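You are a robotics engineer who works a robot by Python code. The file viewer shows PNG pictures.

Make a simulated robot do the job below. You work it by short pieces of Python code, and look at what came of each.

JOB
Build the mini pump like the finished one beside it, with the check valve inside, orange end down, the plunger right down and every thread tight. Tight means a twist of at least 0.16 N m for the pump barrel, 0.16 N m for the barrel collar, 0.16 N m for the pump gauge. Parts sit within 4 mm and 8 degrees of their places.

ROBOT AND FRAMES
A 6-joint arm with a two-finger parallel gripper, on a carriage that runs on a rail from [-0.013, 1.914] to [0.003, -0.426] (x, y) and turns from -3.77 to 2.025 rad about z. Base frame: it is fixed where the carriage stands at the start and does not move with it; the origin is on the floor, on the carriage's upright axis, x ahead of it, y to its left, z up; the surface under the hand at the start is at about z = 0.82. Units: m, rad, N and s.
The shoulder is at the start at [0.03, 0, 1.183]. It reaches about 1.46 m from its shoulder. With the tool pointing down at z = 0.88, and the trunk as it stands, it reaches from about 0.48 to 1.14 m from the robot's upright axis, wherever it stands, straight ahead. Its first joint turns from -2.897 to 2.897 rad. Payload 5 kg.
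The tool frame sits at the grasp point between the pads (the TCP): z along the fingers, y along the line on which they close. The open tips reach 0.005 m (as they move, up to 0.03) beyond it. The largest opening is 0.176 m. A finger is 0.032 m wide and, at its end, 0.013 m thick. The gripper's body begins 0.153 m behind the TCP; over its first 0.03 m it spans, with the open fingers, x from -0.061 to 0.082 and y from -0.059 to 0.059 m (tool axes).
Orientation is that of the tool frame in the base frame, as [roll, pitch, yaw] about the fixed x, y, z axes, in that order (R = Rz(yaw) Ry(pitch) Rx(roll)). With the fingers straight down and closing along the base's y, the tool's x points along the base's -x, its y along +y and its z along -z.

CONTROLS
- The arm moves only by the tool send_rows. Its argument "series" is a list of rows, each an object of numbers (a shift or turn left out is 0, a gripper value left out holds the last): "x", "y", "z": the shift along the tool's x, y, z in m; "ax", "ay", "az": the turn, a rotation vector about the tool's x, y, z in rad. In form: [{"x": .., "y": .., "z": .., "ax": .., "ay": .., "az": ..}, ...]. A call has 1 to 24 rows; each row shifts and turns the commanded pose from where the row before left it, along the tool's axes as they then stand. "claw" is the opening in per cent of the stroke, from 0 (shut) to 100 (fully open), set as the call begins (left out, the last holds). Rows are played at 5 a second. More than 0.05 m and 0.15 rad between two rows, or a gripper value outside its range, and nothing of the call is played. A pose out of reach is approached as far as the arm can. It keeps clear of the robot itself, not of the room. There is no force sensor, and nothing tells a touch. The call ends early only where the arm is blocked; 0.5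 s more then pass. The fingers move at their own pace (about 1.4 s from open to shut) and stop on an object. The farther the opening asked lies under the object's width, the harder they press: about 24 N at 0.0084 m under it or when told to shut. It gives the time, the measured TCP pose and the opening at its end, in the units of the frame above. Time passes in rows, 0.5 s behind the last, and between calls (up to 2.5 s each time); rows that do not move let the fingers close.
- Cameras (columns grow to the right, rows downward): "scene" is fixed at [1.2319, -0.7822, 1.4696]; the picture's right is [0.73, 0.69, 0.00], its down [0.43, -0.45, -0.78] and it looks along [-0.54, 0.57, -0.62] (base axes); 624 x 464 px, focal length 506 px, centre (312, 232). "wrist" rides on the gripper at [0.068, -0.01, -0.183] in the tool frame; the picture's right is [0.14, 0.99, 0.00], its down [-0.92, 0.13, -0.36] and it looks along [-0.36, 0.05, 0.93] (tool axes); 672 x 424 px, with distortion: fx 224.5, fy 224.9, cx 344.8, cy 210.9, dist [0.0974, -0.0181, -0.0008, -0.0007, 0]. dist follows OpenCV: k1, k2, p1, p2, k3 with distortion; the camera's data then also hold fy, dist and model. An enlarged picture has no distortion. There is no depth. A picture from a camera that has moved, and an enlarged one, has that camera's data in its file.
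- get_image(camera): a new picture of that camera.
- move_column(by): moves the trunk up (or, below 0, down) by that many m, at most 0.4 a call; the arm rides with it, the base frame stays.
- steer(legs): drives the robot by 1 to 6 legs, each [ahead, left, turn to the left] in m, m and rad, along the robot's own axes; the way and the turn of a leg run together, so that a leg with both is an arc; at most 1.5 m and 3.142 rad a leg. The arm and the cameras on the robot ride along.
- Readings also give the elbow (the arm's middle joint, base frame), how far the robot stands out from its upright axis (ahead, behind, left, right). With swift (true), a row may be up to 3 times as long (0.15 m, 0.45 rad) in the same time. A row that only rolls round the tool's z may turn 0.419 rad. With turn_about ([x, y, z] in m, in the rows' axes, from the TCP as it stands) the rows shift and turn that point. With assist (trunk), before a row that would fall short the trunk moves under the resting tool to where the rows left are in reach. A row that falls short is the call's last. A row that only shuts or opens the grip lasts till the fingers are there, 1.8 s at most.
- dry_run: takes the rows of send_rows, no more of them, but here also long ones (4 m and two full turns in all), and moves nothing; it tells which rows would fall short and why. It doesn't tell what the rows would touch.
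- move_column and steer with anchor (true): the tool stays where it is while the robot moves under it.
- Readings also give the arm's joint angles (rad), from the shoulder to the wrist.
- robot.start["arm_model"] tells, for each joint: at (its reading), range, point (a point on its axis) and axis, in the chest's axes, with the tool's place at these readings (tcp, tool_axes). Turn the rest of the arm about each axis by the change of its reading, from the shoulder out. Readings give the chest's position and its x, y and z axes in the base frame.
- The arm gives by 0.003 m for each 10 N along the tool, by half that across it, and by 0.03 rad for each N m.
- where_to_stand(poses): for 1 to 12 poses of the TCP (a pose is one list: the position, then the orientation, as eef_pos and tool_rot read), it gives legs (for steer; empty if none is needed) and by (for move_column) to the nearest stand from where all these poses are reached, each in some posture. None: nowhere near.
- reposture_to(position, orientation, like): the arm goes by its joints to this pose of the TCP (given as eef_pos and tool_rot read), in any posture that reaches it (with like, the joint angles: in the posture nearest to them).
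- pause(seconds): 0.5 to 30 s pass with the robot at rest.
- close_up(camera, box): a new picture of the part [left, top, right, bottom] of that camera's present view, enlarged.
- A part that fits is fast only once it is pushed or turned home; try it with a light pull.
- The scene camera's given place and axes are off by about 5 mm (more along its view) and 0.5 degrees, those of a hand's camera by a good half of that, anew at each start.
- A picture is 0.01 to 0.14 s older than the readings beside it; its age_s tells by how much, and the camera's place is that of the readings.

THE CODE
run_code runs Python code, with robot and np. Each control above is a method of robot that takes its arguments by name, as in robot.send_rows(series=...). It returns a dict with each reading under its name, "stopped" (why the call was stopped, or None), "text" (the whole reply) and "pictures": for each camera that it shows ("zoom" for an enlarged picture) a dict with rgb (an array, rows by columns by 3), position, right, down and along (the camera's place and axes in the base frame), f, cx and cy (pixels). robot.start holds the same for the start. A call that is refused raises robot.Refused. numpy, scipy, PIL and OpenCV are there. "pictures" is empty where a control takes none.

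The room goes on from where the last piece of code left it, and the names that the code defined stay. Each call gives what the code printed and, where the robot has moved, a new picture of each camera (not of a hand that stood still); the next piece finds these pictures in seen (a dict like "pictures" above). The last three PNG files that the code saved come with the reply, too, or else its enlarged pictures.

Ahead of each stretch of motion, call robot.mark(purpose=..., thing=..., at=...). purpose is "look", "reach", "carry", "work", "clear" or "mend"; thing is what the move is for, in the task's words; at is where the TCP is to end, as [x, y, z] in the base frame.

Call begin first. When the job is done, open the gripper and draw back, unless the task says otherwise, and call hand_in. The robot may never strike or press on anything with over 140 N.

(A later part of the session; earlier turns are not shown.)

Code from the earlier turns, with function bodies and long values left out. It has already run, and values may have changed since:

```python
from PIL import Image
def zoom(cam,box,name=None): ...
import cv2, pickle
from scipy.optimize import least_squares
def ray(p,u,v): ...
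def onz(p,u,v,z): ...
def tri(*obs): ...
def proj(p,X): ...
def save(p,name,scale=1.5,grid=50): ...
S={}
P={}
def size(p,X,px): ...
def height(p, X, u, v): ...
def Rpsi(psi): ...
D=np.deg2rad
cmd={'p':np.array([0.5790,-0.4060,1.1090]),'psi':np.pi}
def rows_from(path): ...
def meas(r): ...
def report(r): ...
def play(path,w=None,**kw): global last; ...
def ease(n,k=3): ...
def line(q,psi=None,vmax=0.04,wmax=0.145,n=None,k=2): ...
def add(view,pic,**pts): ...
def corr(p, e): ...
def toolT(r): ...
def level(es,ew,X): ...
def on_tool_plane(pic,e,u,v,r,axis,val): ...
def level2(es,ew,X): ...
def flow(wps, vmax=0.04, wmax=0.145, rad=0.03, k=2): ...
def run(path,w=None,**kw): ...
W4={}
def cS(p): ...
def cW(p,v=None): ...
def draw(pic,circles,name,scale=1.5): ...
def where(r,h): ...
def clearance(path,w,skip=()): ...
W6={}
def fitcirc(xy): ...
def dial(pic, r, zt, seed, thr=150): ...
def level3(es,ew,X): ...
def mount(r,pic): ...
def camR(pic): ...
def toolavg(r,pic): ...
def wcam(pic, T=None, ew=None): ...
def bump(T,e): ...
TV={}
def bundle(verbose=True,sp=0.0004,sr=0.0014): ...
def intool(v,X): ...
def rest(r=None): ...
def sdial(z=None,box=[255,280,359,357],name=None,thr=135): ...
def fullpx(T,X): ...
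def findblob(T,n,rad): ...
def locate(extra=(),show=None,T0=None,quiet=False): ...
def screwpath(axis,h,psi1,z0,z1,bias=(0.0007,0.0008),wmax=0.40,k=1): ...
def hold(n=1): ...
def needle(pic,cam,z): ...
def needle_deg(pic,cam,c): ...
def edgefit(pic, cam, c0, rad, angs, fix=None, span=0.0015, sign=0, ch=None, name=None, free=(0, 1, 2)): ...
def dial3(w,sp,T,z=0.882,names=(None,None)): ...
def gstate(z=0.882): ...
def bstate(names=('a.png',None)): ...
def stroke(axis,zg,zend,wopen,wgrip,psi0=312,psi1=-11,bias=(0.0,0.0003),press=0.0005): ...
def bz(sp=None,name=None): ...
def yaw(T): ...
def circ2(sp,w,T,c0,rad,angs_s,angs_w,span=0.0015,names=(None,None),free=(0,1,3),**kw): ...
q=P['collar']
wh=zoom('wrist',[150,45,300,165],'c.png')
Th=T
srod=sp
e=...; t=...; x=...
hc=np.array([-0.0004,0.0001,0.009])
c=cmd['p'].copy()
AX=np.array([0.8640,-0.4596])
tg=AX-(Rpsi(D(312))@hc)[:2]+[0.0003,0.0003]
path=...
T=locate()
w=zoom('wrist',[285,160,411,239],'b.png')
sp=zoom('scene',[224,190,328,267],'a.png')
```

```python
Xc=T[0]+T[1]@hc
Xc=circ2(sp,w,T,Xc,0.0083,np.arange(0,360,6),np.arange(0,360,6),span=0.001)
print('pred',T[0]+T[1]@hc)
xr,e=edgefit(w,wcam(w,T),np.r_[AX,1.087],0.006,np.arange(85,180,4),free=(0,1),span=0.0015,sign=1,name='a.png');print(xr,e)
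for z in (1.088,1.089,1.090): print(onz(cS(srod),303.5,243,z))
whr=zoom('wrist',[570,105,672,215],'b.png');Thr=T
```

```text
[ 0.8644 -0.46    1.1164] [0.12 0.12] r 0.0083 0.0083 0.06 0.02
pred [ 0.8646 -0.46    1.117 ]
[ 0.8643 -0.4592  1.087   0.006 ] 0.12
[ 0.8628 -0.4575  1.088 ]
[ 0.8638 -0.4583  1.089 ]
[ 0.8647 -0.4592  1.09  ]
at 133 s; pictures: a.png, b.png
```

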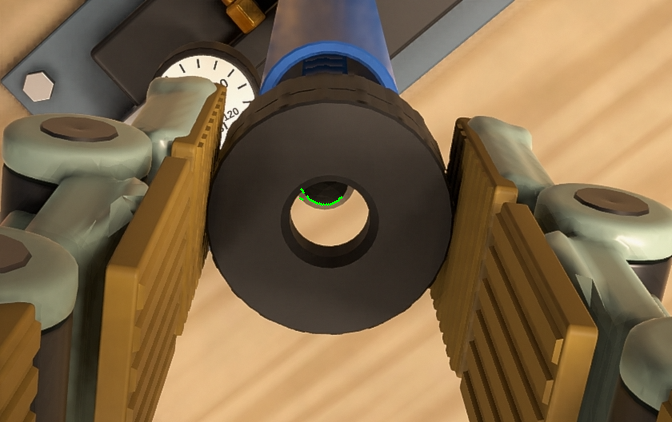

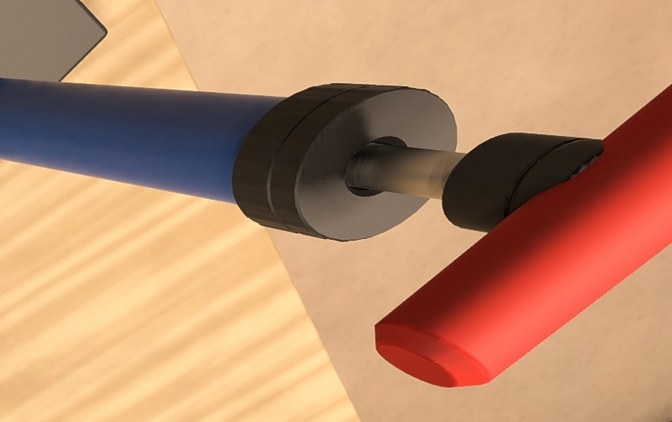

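```python
c=cmd['p']+[-0.0006,0.0013,0];a=cmd['psi']
path=[(np.r_[c[:2],z],a) for z in (1.121,1.114,1.108,1.101)]+[(np.r_[c[:2]+np.array([0.0002,-0.0009])*f,z],a) for f,z in ((0.4,1.090),(0.8,1.079),(1,1.072))]
r=play(path)
T=locate();w=zoom('wrist',[285,160,411,239],'b.png');sp=zoom('scene',[224,205,328,282],'a.png')
print('collar',T[0]+T[1]@hc)
```

```text
t 134.3 pos [ 0.8642 -0.4595  1.0734] err mm [-0.  -0.4  1.4] psi 311.87 lag -0.0022 tilt [-0.0031  0.0026] w 0.0415 j7 -2.806 stop None
located [ 0.8649 -0.4592  1.073 ] tilt [-0.0022  0.0026] shift [ 0.5 -0.2  0.  -0.5 -0.6 -0.9] n 4 res [ 0.   0.1  0.1 -0.1 -0.4  0.   0.  -0.3]
collar [ 0.8646 -0.4589  1.064 ]
at 134 s; pictures: scene, wrist, b.png, a.png
```

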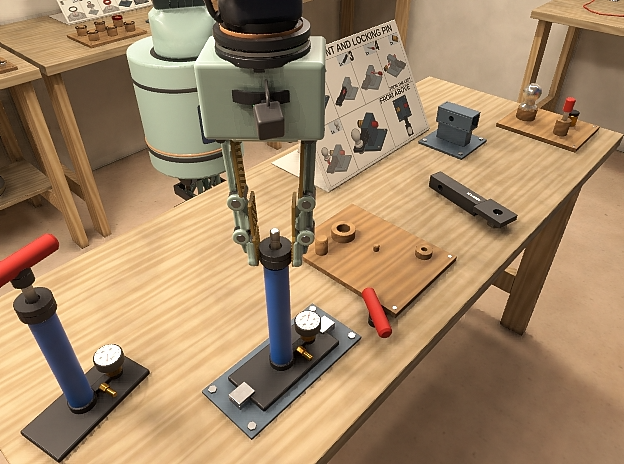

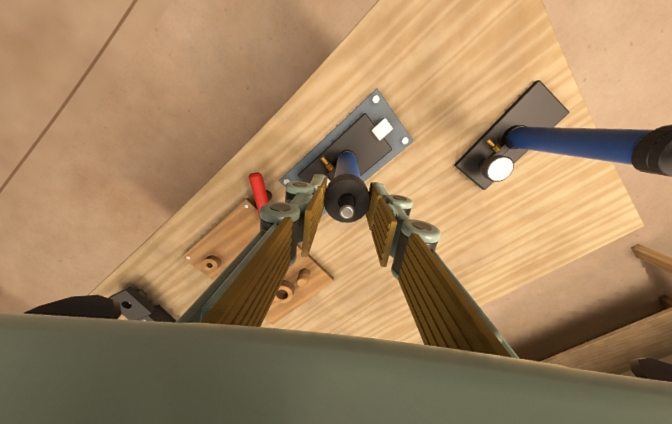

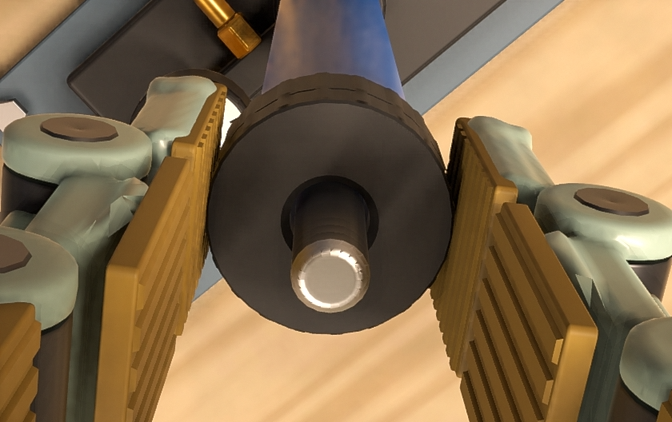

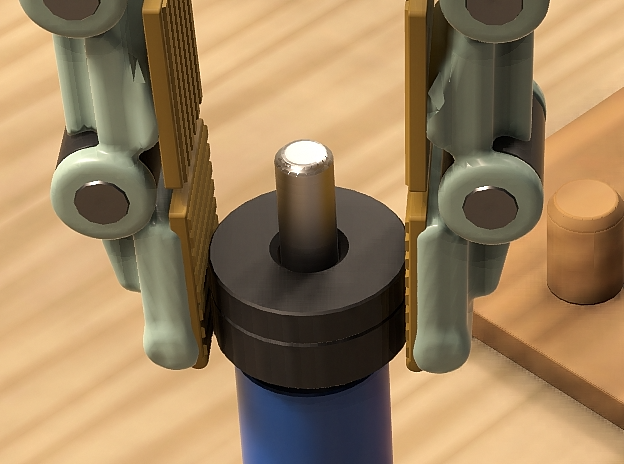

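```python
c=cmd['p']+[-0.0005,-0.0007,0];a=cmd['psi']
r=play([(np.r_[c[:2],z],a) for z in (1.070,1.066,1.062,1.0585)])
def cz(name='a.png'):
    sp=zoom('scene',[224,205,328,282]);T=locate(quiet=True)
    x,e=edgefit(sp,cS(sp),np.r_[AX,czl[0]-0.022],0.0208,np.arange(-80,0,1.5),free=(2,),span=0.003,sign=1,ch=(0,0,1),name=name)
    print('tcp',T[0],'tilt',T[1][:2,2],'lag %.4f'%((yaw(T)-cmd['psi']+np.pi)%(2*np.pi)-np.pi),'collar lower edge %.5f'%x[2],e);czl[0]=x[2]+0.022
    return T
czl=[1.0525];T=cz()
print('collar',T[0]+T[1]@hc)
```

```text
t 135.3 pos [ 0.8637 -0.4608  1.0606] err mm [-0.  -1.   2.1] psi 311.87 lag -0.0022 tilt [-0.0001  0.0026] w 0.0415 j7 -2.806 stop None
tcp [ 0.8643 -0.4602  1.0606] tilt [-0.0004  0.0025] lag -0.0032 collar lower edge 1.03117 0.09
collar [ 0.8639 -0.46    1.0516]
at 135 s; pictures: scene, wrist, a.png
```

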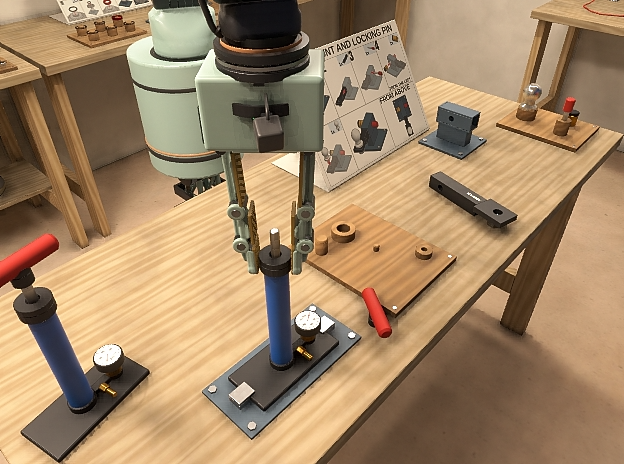

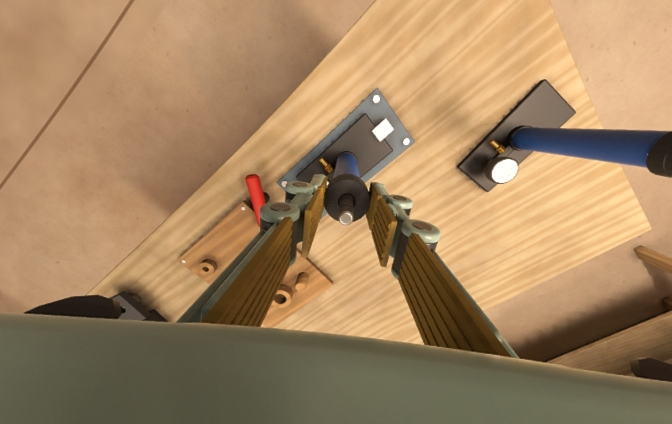

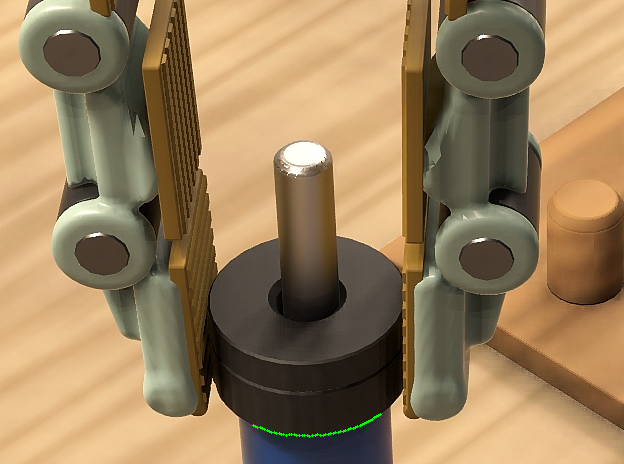

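```python
robot.mark(purpose='work',thing='barrel collar',at=[0.864,-0.4596,1.056])
AX3=np.r_[AX,0];BI=(0.0001,0.0003)
r=play(screwpath(AX3,hc,D(-11),1.0575,1.0565,bias=BI,k=2),swift=True)
T=cz('a.png')
r=stroke(AX3,1.0585,1.0565,0.055,0.031,bias=BI)
T=cz('b.png')
```

```text
t 139.6 pos [ 0.8632 -0.4603  1.0585] err mm [-1.3 -1.   2. ] psi -10.77 lag 0.0040 tilt [0.0007 0.0035] w 0.0415 j7 2.822 stop None
tcp [ 0.8647 -0.4606  1.0591] tilt [0.0011 0.0041] lag 0.0161 collar lower edge 1.02987 0.09
t 144.2 pos [ 0.8629 -0.4601  1.0582] err mm [-1.2 -0.8 -0.3] psi 312.10 lag 0.0018 tilt [-0.0025  0.0004] w 0.0549 j7 -2.812 stop None
t 145.1 pos [ 0.8628 -0.4602  1.0582] err mm [-1.3 -0.9 -0.3] psi 311.99 lag -0.0002 tilt [-0.0025  0.0004] w 0.0414 j7 -2.812 stop None
t 149.3 pos [ 0.8635 -0.4599  1.0581] err mm [-0.6 -0.6  1.6] psi -11.17 lag -0.0030 tilt [-0.0018  0.001 ] w 0.0414 j7 2.833 stop None
tcp [ 0.8641 -0.4597  1.0578] tilt [-0.0006  0.001 ] lag -0.0006 collar lower edge 1.02853 0.11
at 149 s; pictures: scene, wrist, a.png, b.png
```

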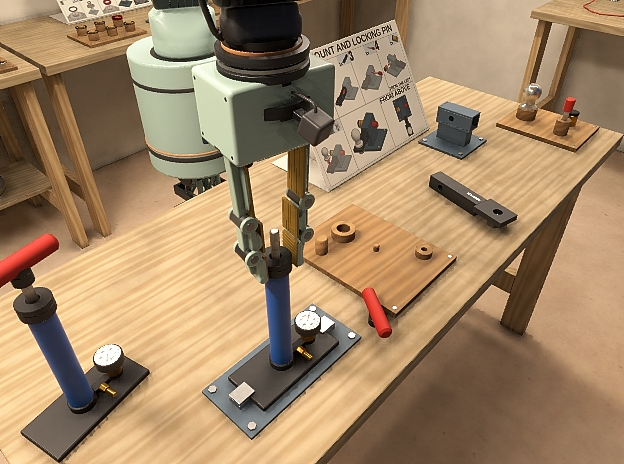

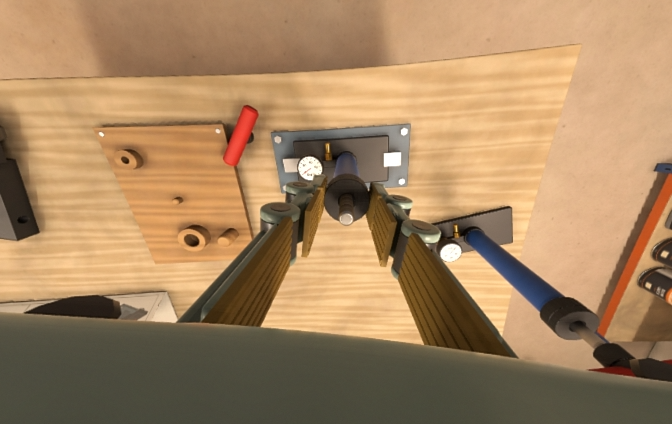

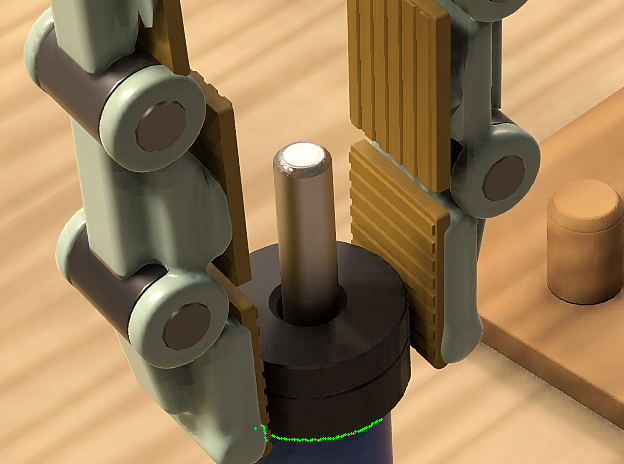

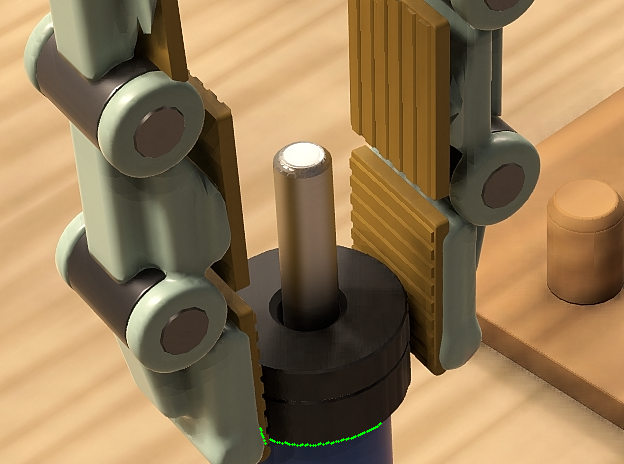

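```python
r=stroke(AX3,1.057,1.055,0.055,0.031,bias=BI)
T=cz('a.png')
```

```text
t 153.9 pos [ 0.8631 -0.4598  1.0583] err mm [-1.  -0.5  1.3] psi 312.44 lag 0.0078 tilt [-0.0026 -0.001 ] w 0.055 j7 -2.815 stop None
t 154.7 pos [ 0.863  -0.4597  1.0584] err mm [-1.1 -0.4  1.4] psi 311.99 lag -0.0002 tilt [-0.0019 -0.0017] w 0.0413 j7 -2.805 stop None
t 159.0 pos [ 0.8633 -0.4585  1.0575] err mm [-0.8  0.8  2.5] psi -10.89 lag 0.0020 tilt [-0.0009 -0.0045] w 0.0413 j7 2.834 stop None
tcp [ 0.8641 -0.4595  1.057 ] tilt [-0.0006 -0.0054] lag 0.0056 collar lower edge 1.02711 0.07
at 159 s; pictures: scene, wrist, a.png
```

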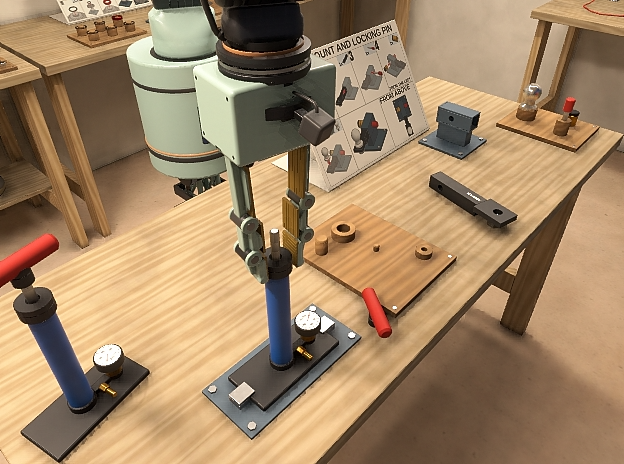

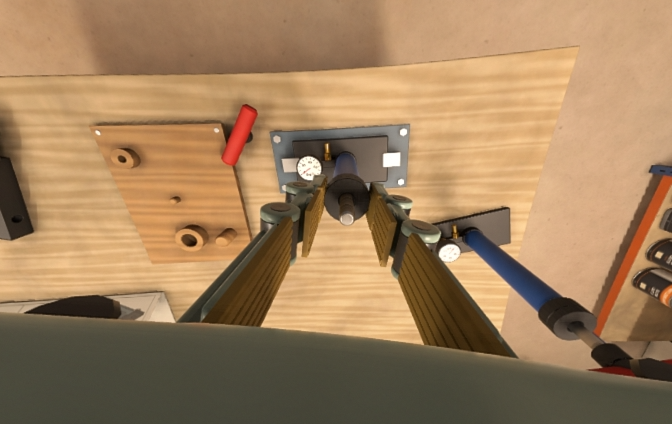

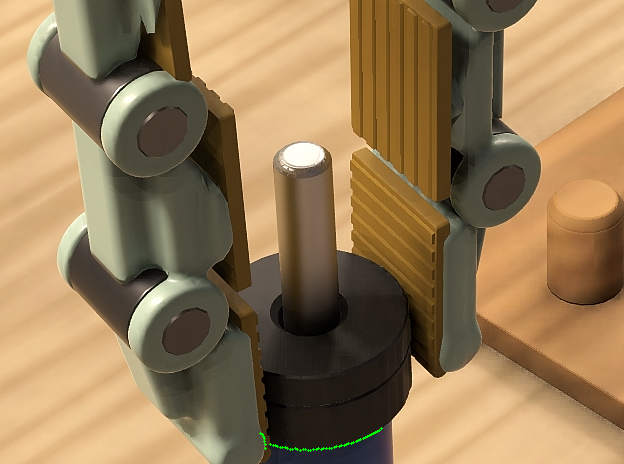

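```python
r=stroke(AX3,1.0555,1.0545,0.055,0.031,psi0=175,bias=BI)
T=cz('a.png');print('barrel',bz())
```

```text
t 162.1 pos [ 0.8619 -0.4603  1.0564] err mm [-2.2 -1.   0.9] psi 175.44 lag 0.0077 tilt [0.0031 0.0013] w 0.0547 j7 -0.426 stop None
t 162.8 pos [ 0.8619 -0.4603  1.0563] err mm [-2.2 -1.   0.8] psi 175.44 lag 0.0077 tilt [ 0.0029 -0.0008] w 0.0419 j7 -0.426 stop None
t 165.6 pos [ 0.8627 -0.4601  1.055 ] err mm [-1.4 -0.8  0.5] psi -10.60 lag 0.0070 tilt [-0.0031 -0.    ] w 0.0419 j7 2.824 stop None
tcp [ 0.8639 -0.4597  1.0548] tilt [-0.0023  0.0008] lag 0.0113 collar lower edge 1.02670 0.07
barrel (np.float64(848.872), 0.1)
at 166 s; pictures: scene, wrist, a.png
```

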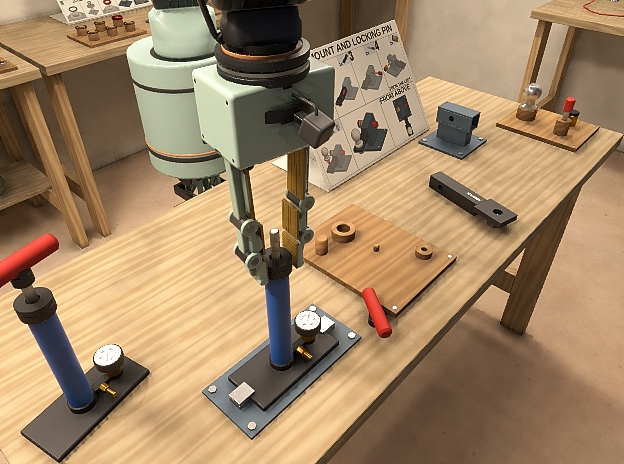

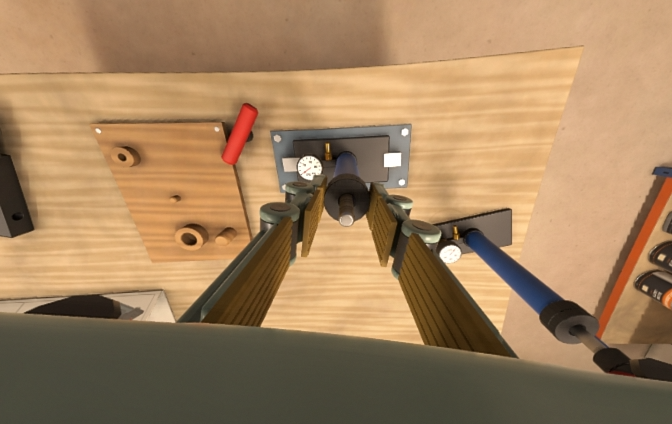

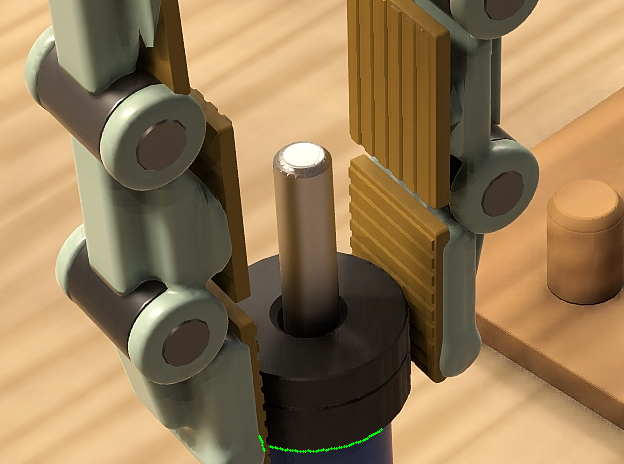

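```python
def redmask(pic):
    im=pic['rgb'].astype(float);m=((im[...,0]>1.9*im[...,1])&(im[...,0]>60)&(im[...,2]>0.6*im[...,1])).astype(np.uint8)
    m=cv2.morphologyEx(m,cv2.MORPH_OPEN,np.ones((3,3),np.uint8))
    nn,lab,st,_=cv2.connectedComponentsWithStats(m);k=1+np.argmax(st[1:,4]);return (lab==k).astype(np.uint8)
def barpts(x):
    c=x[:3];a=np.array([np.cos(x[3]),np.sin(x[3]),0]);b=np.array([-a[1],a[0],0]);z=np.array([0,0,1.])
    t=np.linspace(0,2*np.pi,72,endpoint=False);ring=np.outer(np.cos(t),b)+np.outer(np.sin(t),z)
    return np.vstack([c+s*l*a+r*ring for s in(-1,1) for l,r in((x[5]-x[6],x[4]),(x[5],x[4]-x[6]))])
def projN(p,X):
    d=X-p['position'];z=d@p['along'];return np.c_[p['cx']+p['f']*(d@p['right'])/z,p['cy']+p['f']*(d@p['down'])/z]
def fitbar(views,x0,free=range(7)):
    free=list(free);cons=[]
    for pic,cam in views:
        m=redmask(pic);c=max(cv2.findContours(m,cv2.RETR_EXTERNAL,cv2.CHAIN_APPROX_NONE)[0],key=len)[:,0]
        c=c[(c[:,0]>2)&(c[:,1]>2)&(c[:,0]<m.shape[1]-3)&(c[:,1]<m.shape[0]-3)][::6];cons.append(c.astype(float))
    def res(y):
        x=np.array(x0,float);x[free]=y;X=barpts(x);r=[]
        for (pic,cam),c in zip(views,cons):
            from scipy.spatial import ConvexHull
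            eq=ConvexHull(projN(cam,X)).equations
            r+=list((c@eq[:,:2].T+eq[:,2]).max(1)+0.5)
        return np.array(r)
    so=least_squares(res,np.array(x0,float)[free],x_scale=0.001,loss='soft_l1',f_scale=1.0);x=np.array(x0,float);x[free]=so.x
    return x,np.median(np.abs(so.fun))
sh=zoom('scene',[325,275,429,352],'a.png')
V=[(sh,cS(sh)),(wh,wcam(wh,Th)),(W6['b'],wcam(W6['b'],TV['W6'])),(W4['r'],wcam(W4['r'],TV['W4']))]
HB,e=fitbar(V,[0.913,-0.289,0.853,D(-36),0.011,0.05,0.003]);print(HB,np.rad2deg(HB[3]),e)
RB,e=fitbar([(S['ref1'],cS(S['ref1'])),(whr,wcam(whr,Thr))],[0.7074,-0.701,1.105,D(100),*HB[4:]],free=range(4));print(RB,np.rad2deg(RB[3]),e)
print('hub',edgefit(sh,cS(sh),np.r_[HB[:2],0.8195],0.0125,np.arange(-130,-50,3),free=(2,3),span=0.002,name='b.png'))
print('ref collar',circ2(S['ref1'],whr,Thr,np.array([0.7074,-0.701,1.0422]),0.0208,np.arange(-150,50,5),np.arange(-100,100,5),free=(0,1),names=('c.png',None)))
```

```text
[ 0.9125 -0.2891  0.8479 -0.5967  0.011   0.0496  0.0045] -34.189013347903824 1.6140025383762122
[ 0.6999 -0.7026  1.0935  1.7385  0.011   0.0496  0.0045] 99.60770783613883 5.004779702222663
hub (array([ 0.9125, -0.2891,  0.8208,  0.0117]), 0.03)
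[ 0.7055 -0.7013  1.0406] [0.16 0.16] r 0.0208 0.0208 0.13 0.1
ref collar [ 0.7055 -0.7013  1.0406]
at 166 s; pictures: a.png, b.png, c.png
```

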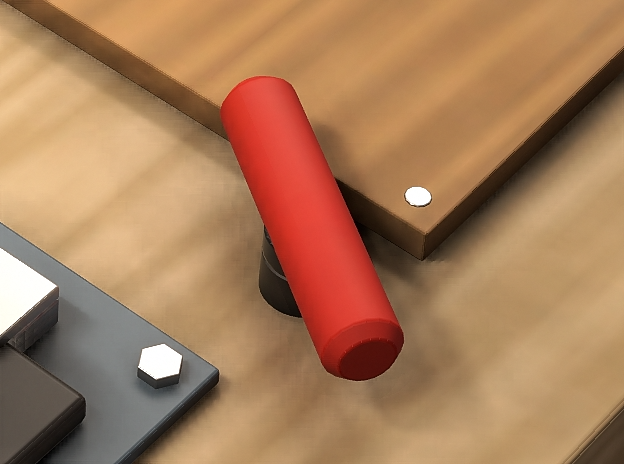

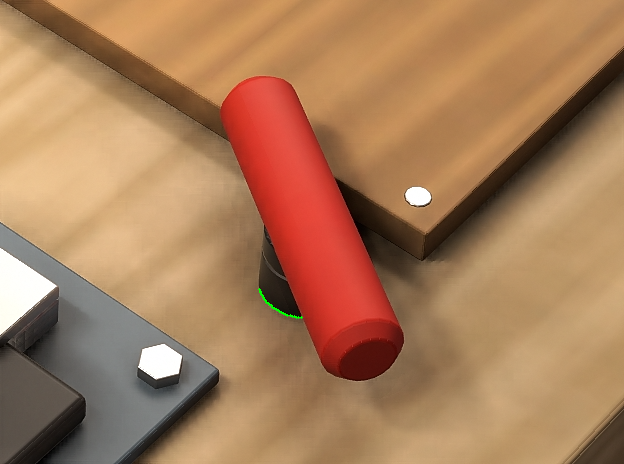

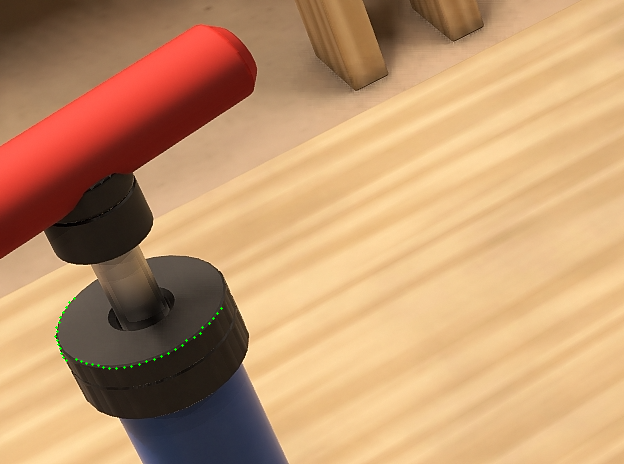

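```python
def redmask(pic):
    im=pic['rgb'].astype(float);R_,G_,B_=im[...,0],im[...,1],im[...,2]
    m=(((R_-G_)>3.0*(G_-B_)+0.12*R_)&(R_>50)&(R_>1.5*G_)).astype(np.uint8)
    m=cv2.morphologyEx(m,cv2.MORPH_OPEN,np.ones((3,3),np.uint8))
    nn,lab,st,_=cv2.connectedComponentsWithStats(m);k=1+np.argmax(st[1:,4]);return (lab==k).astype(np.uint8)
def showbar(views,x,name):
    out=[]
    for pic,cam in views:
        v=pic['rgb'].copy();h=cv2.convexHull((projN(cam,barpts(x))*16).astype(np.int32))
        cv2.drawContours(v,cv2.findContours(redmask(pic),cv2.RETR_EXTERNAL,cv2.CHAIN_APPROX_NONE)[0],-1,(0,0,255),1)
        cv2.polylines(v,[h],True,(0,255,0),1,cv2.LINE_AA,4);o=np.zeros((464,672,3),np.uint8);o[:v.shape[0],:v.shape[1]]=v;out.append(o)
    if len(out)==4: im=np.vstack([np.hstack(out[:2]),np.hstack(out[2:])])
    else: im=np.hstack(out)
    Image.fromarray(im).save(name)
HB,e=fitbar(V,[0.913,-0.289,0.849,D(-34),0.011,0.05,0.003]);print(HB,np.rad2deg(HB[3]),e);showbar(V,HB,'a.png')
VR=[(S['ref1'],cS(S['ref1'])),(whr,wcam(whr,Thr))]
RB,e=fitbar(VR,[0.7055,-0.701,1.097,D(100),*HB[4:]],free=range(4));print(RB,np.rad2deg(RB[3]),e);showbar(VR,RB,'b.png')
```

```text
[ 0.9127 -0.2892  0.8469 -0.6003  0.0114  0.0498  0.0037] -34.39502820744511 0.44607630177648616
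[ 0.705  -0.7012  1.0954  1.7852  0.0114  0.0498  0.0037] 102.28728658044952 0.768836025919768
at 166 s; pictures: a.png, b.png
```

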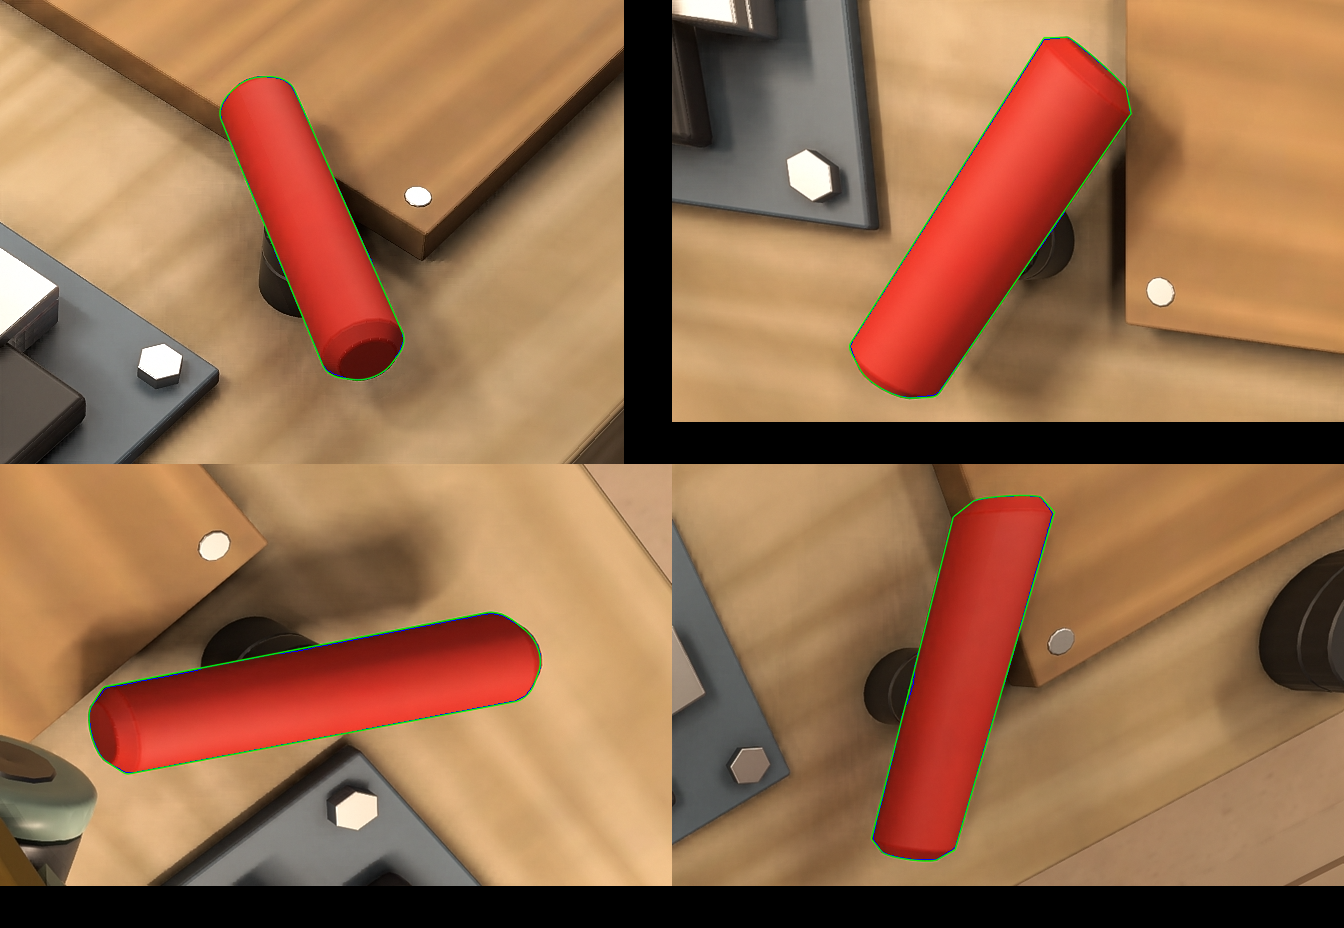

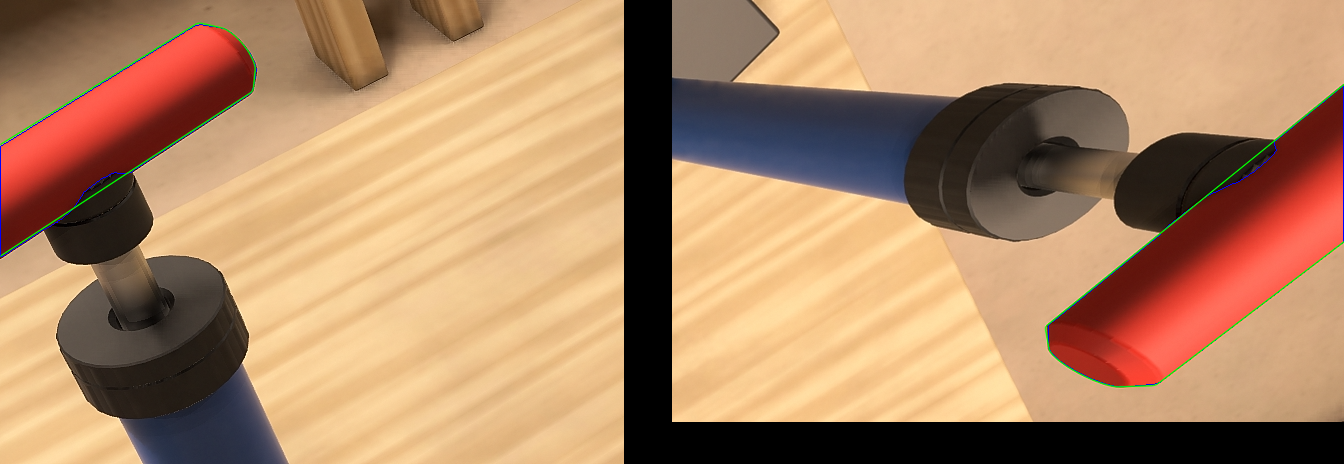

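```python
c=cmd['p'].copy();Ta=locate(quiet=True)
robot.mark(purpose='clear',thing='barrel collar',at=[float(c[0]),float(c[1]),1.14])
r=play(hold(),w=0.055)
Tb=locate(quiet=True);print('spring',yaw(Ta)-yaw(Tb))
OBST={'collar':(np.r_[AX,1.0475],0.021),'rod':(np.r_[AX,1.089],0.006)}
ph=HB[3]+np.pi;q=HB[:3]
path=flow([([c[0],c[1],1.15],D(8)),([0.895,-0.335,1.14],D(65)),([q[0]+0.0005,q[1]+0.0008,0.99],ph-D(15)),([q[0]+0.0005,q[1]+0.0008,0.90],ph)],rad=0.035,wmax=0.148)
keep=dict(cmd);cmd['p'],cmd['psi']=path[3];print(len(path),clearance(path[4:],0.055),path[3]);cmd.update(keep)
print(clearance([(np.r_[q[:2],0.863],ph)],0.04) if False else '')
```

```text
t 166.1 pos [ 0.8626 -0.4603  1.055 ] err mm [-1.5 -1.   0.5] psi -11.06 lag -0.0010 tilt [-0.004   0.0002] w 0.0545 j7 2.831 stop None
spring 0.013154572805598896
21 {'collar': 68, 'rod': 26} (array([ 0.8676, -0.4454,  1.1444]), np.float64(0.23554554647023732))
at 166 s; pictures: scene, wrist, 522_zoom.png, 523_zoom.png, 524_zoom.png
```

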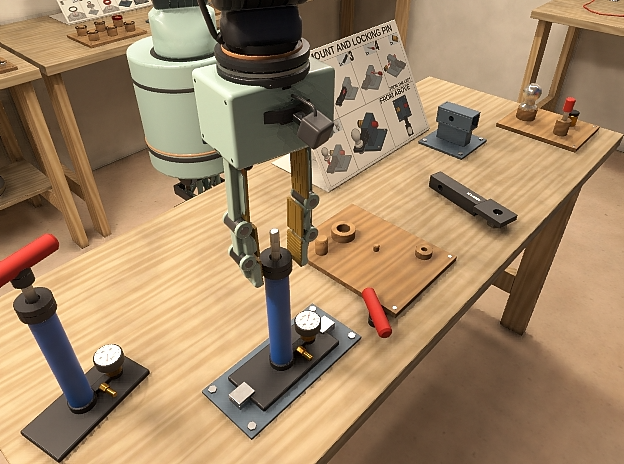

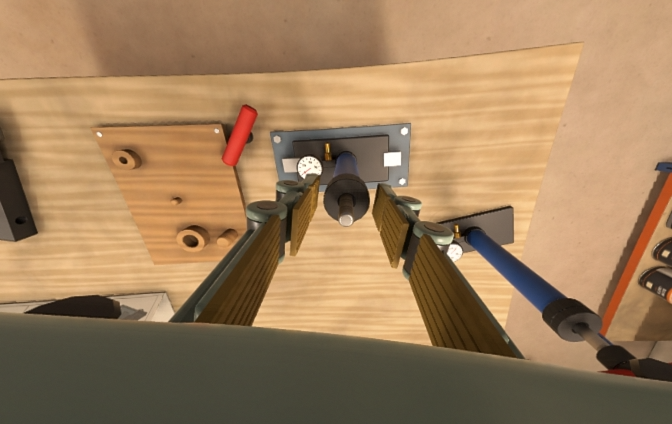

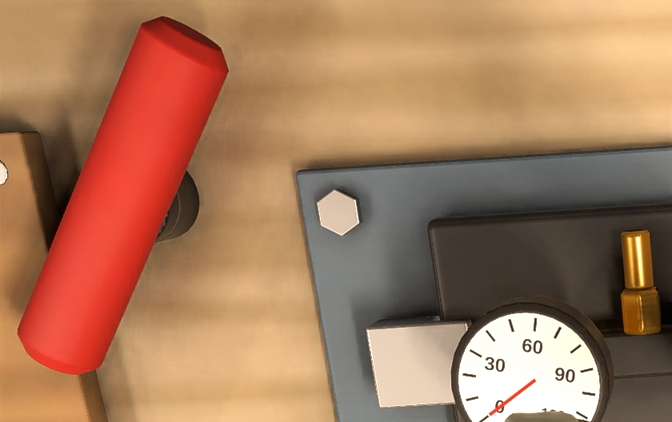

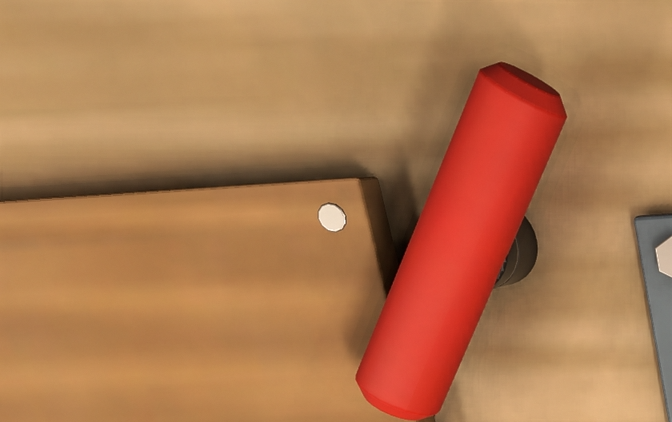

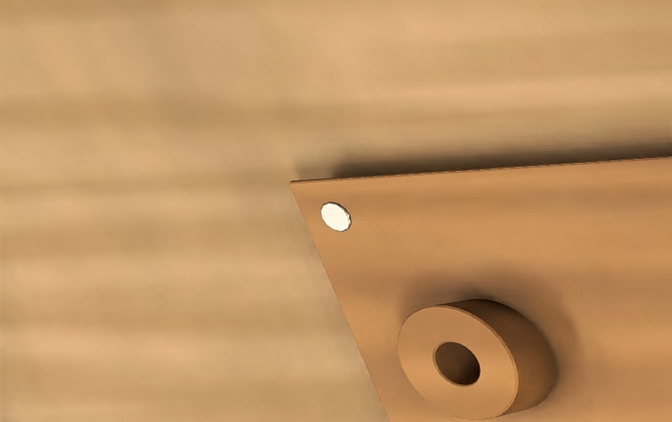

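```python
robot.mark(purpose='reach',thing='pump handle',at=[float(q[0]),float(q[1]),0.863])
r=run(path)
T=locate();w=zoom('wrist',[270,125,425,250])
x,e=fitbar([(w,wcam(w,T))],HB,free=(0,1,3));print(x,np.rad2deg(x[3]),e,'in tool',T[1].T@(x[:3]-T[0]));showbar([(w,wcam(w,T))],x,'a.png')
```

```text
t 170.8 pos [ 0.9114 -0.2897  0.9015] err mm [-1.8 -1.3  1.5] psi 146.05 lag 0.0077 tilt [ 0.0016 -0.003 ] w 0.0545 j7 0.279 stop None
located [ 0.9123 -0.2894  0.9002] tilt [ 0.0006 -0.    ] shift [ 0.2 -0.1 -0.9  2.5  0.7 -0.6] n 5 res [-0.3  0.5  1.  -1.1 -0.6  0.2 -0.1 -0.7  0.2  0.7]
[ 0.9126 -0.2893  0.8469 -0.6013  0.0114  0.0498  0.0037] -34.45297631239396 0.28703540192270793 in tool [-0.0002  0.0003  0.0533]
at 171 s; pictures: scene, wrist, a.png
```

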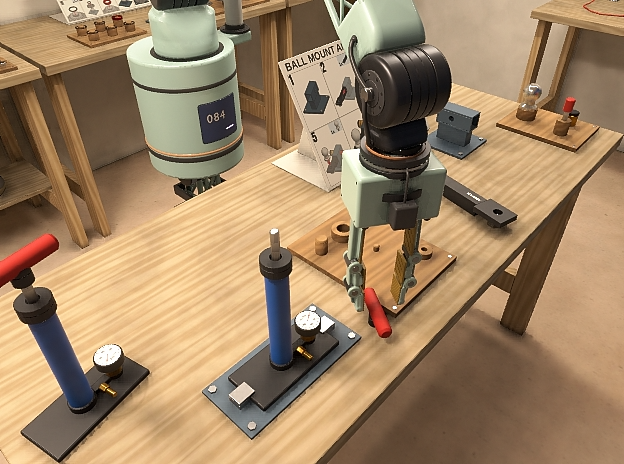

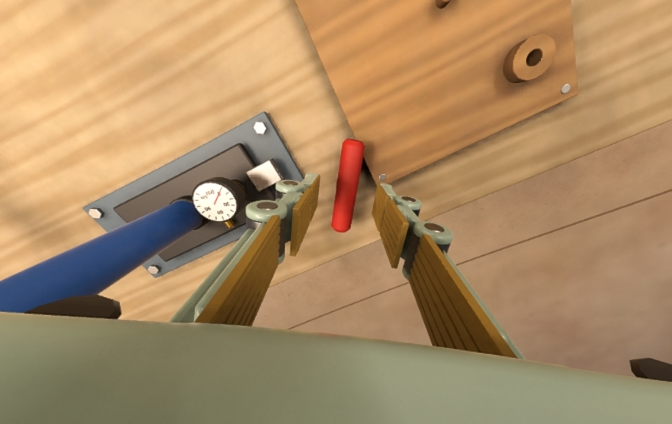

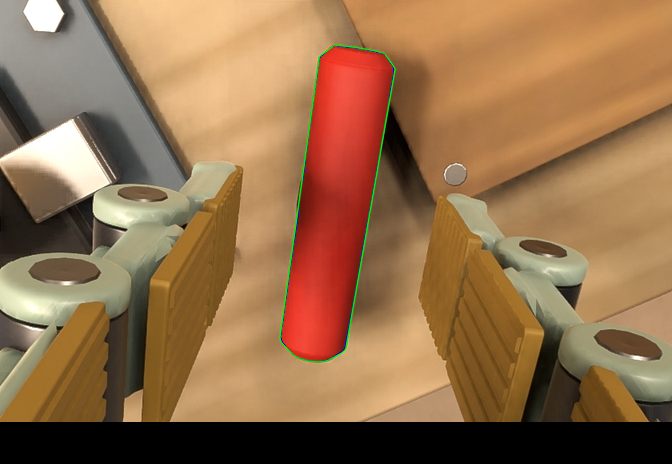

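```python
r=play(line(cmd['p']+[0.0001,0,-0.037],vmax=0.016),w=0.038)
T=locate();w=zoom('wrist',[270,130,425,265])
x,e=fitbar([(w,wcam(w,T))],HB,free=(0,1,3));t=T[1].T@(x[:3]-T[0]);print(x,np.rad2deg(x[3]),e,'in tool',t)
if abs(t[0])<0.0015 and abs(t[1])<0.0015:
    r=play(hold(),w=0.010)
    T=locate();w=zoom('wrist',[270,130,425,265])
    x,e=fitbar([(w,wcam(w,T))],HB,free=(0,1,3));t=T[1].T@(x[:3]-T[0]);print(x,np.rad2deg(x[3]),e,'in tool',t)
showbar([(w,wcam(w,T))],x,'a.png');sp=zoom('scene',[325,275,429,352],'b.png')
```

```text
t 171.8 pos [ 0.9124 -0.2901  0.862 ] err mm [-0.9 -1.7 -1. ] psi 145.36 lag -0.0043 tilt [-0.0007 -0.0027] w 0.0382 j7 0.288 stop None
located [ 0.9131 -0.2902  0.8624] tilt [-0.0013  0.0003] shift [0.6 0.4 0.9 2.5 0.5 1.1] n 4 res [-0.2  0.5  0.6 -0.4 -0.5 -0.1  0.3  0.2]
[ 0.9127 -0.2893  0.8469 -0.6012  0.0114  0.0498  0.0037] -34.44651369641518 0.3609152305503187 in tool [0.0008 0.0005 0.0156]
t 172.6 pos [ 0.9117 -0.2889  0.8638] err mm [-1.6 -0.5  0.8] psi 145.36 lag -0.0043 tilt [ 0.0002 -0.0033] w 0.0241 j7 0.288 stop None
located [ 0.9129 -0.2899  0.8623] tilt [-0.0002 -0.0005] shift [ 0.7 -0.  -0.4  2.2  0.2  1.1] n 5 res [-0.1  0.4  0.6 -0.3 -0.2  0.  -0.3 -0.2  0.2  0.2]
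[ 0.9124 -0.2897  0.8469 -0.6029  0.0114  0.0498  0.0037] -34.54260693242016 0.4308647549418554 in tool [ 0.0005 -0.0001  0.0154]
at 173 s; pictures: scene, wrist, a.png, b.png
```

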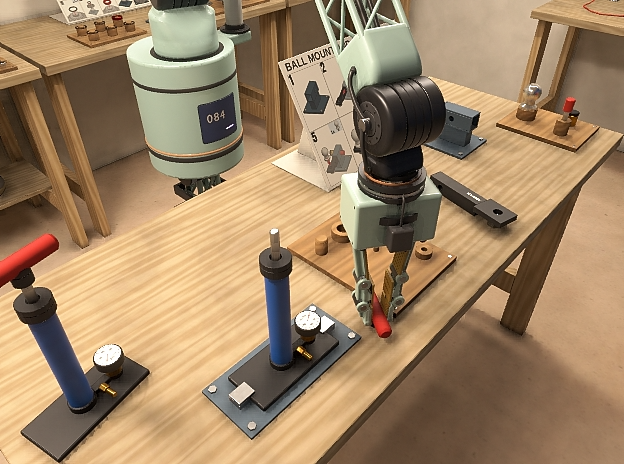

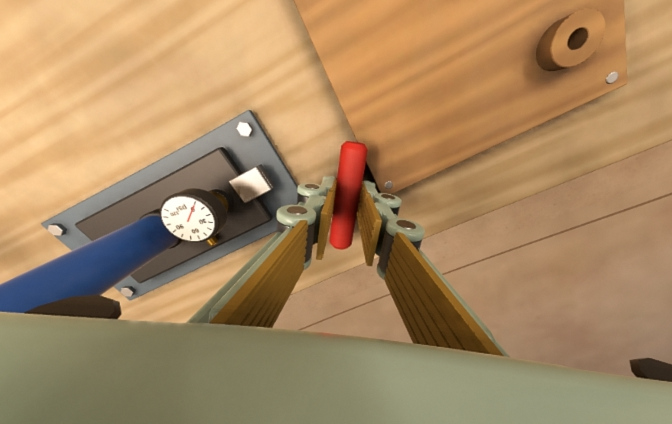

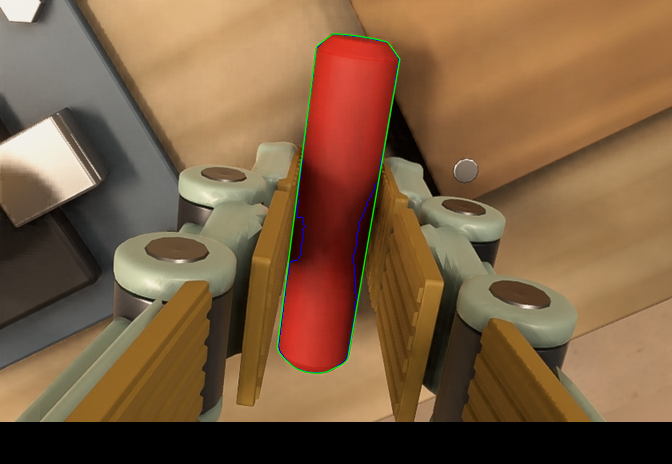

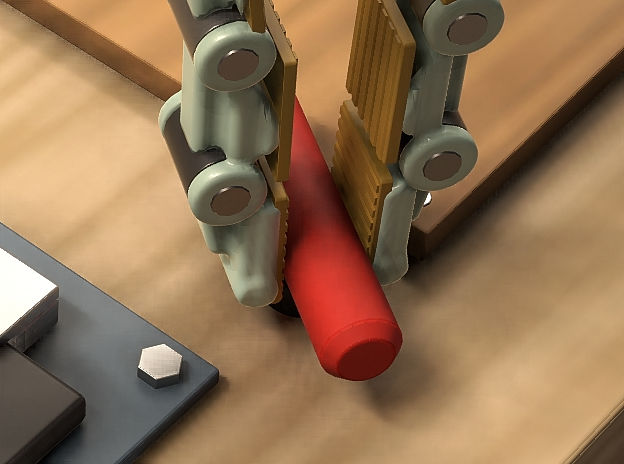

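```python
hh=np.array([0.0005,0,0.0155]);hhb=hh+[0,0,0.027]
srod=zoom('scene',[224,190,328,267],'c.png')
xr,e=edgefit(srod,cS(srod),np.r_[AX,1.089],0.0043,np.arange(0,360,8),free=(0,1,3),span=0.0012,sign=-1,name='c.png');print('rod top',xr,e)
RT=np.r_[(xr[:2]+AX)/2,1.089]
c=cmd['p'].copy();pf=D(90.5)
robot.mark(purpose='carry',thing='pump handle',at=[0.864,-0.46,1.117])
tg=RT[:2]-(Rpsi(pf)@hhb)[:2]+[0.0003,0.0003]
path=flow([([c[0],c[1],0.97],cmd['psi']),([0.89,-0.36,1.175],D(105)),([tg[0],tg[1],1.175],pf),([tg[0],tg[1],1.139],pf)],rad=0.035,vmax=0.035)
print(len(path))
r=run(path)
T=locate();w=zoom('wrist',[270,130,425,265],'b.png');sp=zoom('scene',[224,180,328,257],'a.png')
print('hub bottom',T[0]+T[1]@hhb,'rod',RT)
```

```text
rod top [ 0.8643 -0.459   1.089   0.0044] 0.08
15
t 176.1 pos [ 0.8625 -0.46    1.1408] err mm [-2.  -0.5  1.8] psi 90.81 lag 0.0055 tilt [ 0.0026 -0.002 ] w 0.0241 j7 1.054 stop None
located [ 0.864  -0.4594  1.1399] tilt [ 0.0026 -0.0012] shift [ 0.5 -0.  -0.1 -0.1 -0.9 -0.5] n 3 res [ 0.8 -0.  -0.5  0.1  0.1 -0. ]
hub bottom [ 0.8641 -0.4589  1.0974] rod [ 0.8641 -0.4593  1.089 ]
at 176 s; pictures: scene, wrist, c.png, b.png, a.png
```

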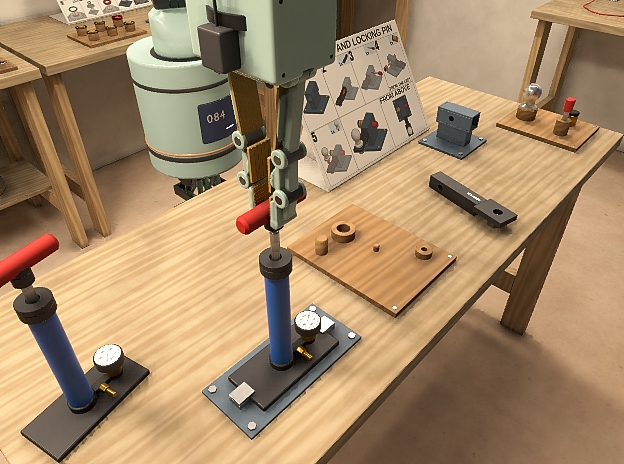

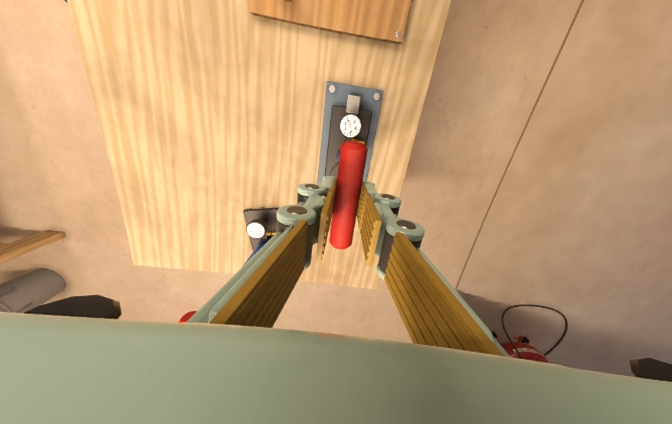

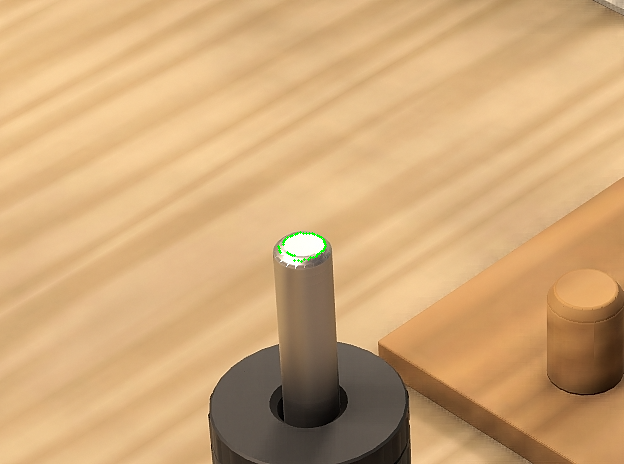

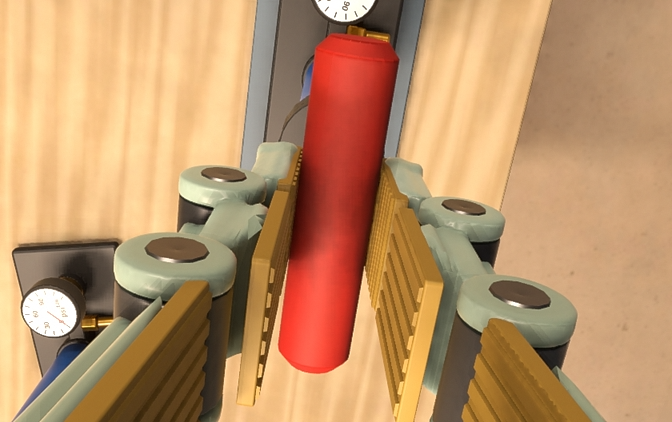

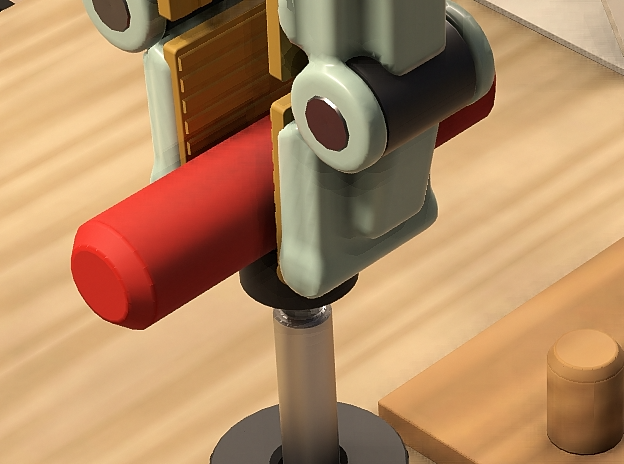

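```python
Xh=T[0]+T[1]@hhb
print('hub edge',edgefit(sp,cS(sp),Xh,0.0117,np.r_[np.arange(-135,-75,4),np.arange(-10,25,4)],free=(0,1),span=0.0015))
def hstate(name='a.png'):
    T=locate(quiet=True);w=zoom('wrist',[270,130,425,265]);sp=zoom('scene',[224,190,328,267],name)
    x0=np.r_[T[0]+T[1]@hh,D(90.5),HB[4:]]
    x,e=fitbar([(w,wcam(w,T))],x0,free=(0,1,2,3))
    xs,e2=edgefit(sp,cS(sp),np.r_[AX,x0[2]-0.027],0.0117,np.arange(-120,-60,3),free=(2,),span=0.002)
    print('tcp',T[0],'over mm',round((T[0][2]-cmd['p'][2])*1000,1),'bar',x[:3],'yaw %.1f'%np.rad2deg(x[3]),'in tool',T[1].T@(x[:3]-T[0]),'hub bottom (scene) %.4f'%xs[2],e2)
    return T
robot.mark(purpose='work',thing='pump handle',at=[0.864,-0.46,1.117])
c=cmd['p']+[0,-0.0002,0];a=cmd['psi']
r=play([(np.r_[c[:2],z],a) for z in (1.135,1.131,1.127,1.123,1.119,1.116,1.1135)])
T=hstate()
```

```text
hub edge (array([ 0.8642, -0.4597,  1.0974,  0.0117]), 0.07)
t 177.8 pos [ 0.8631 -0.4617  1.1163] err mm [-1.4 -2.   2.8] psi 90.70 lag 0.0035 tilt [-0.0016  0.001 ] w 0.0241 j7 1.052 stop None
tcp [ 0.864  -0.461   1.1163] over mm 2.8 bar [ 0.8639 -0.4604  1.1005] yaw 90.9 in tool [ 0.0006 -0.0001  0.0157] hub bottom (scene) 1.0744 0.33
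at 178 s; pictures: scene, wrist, a.png
```

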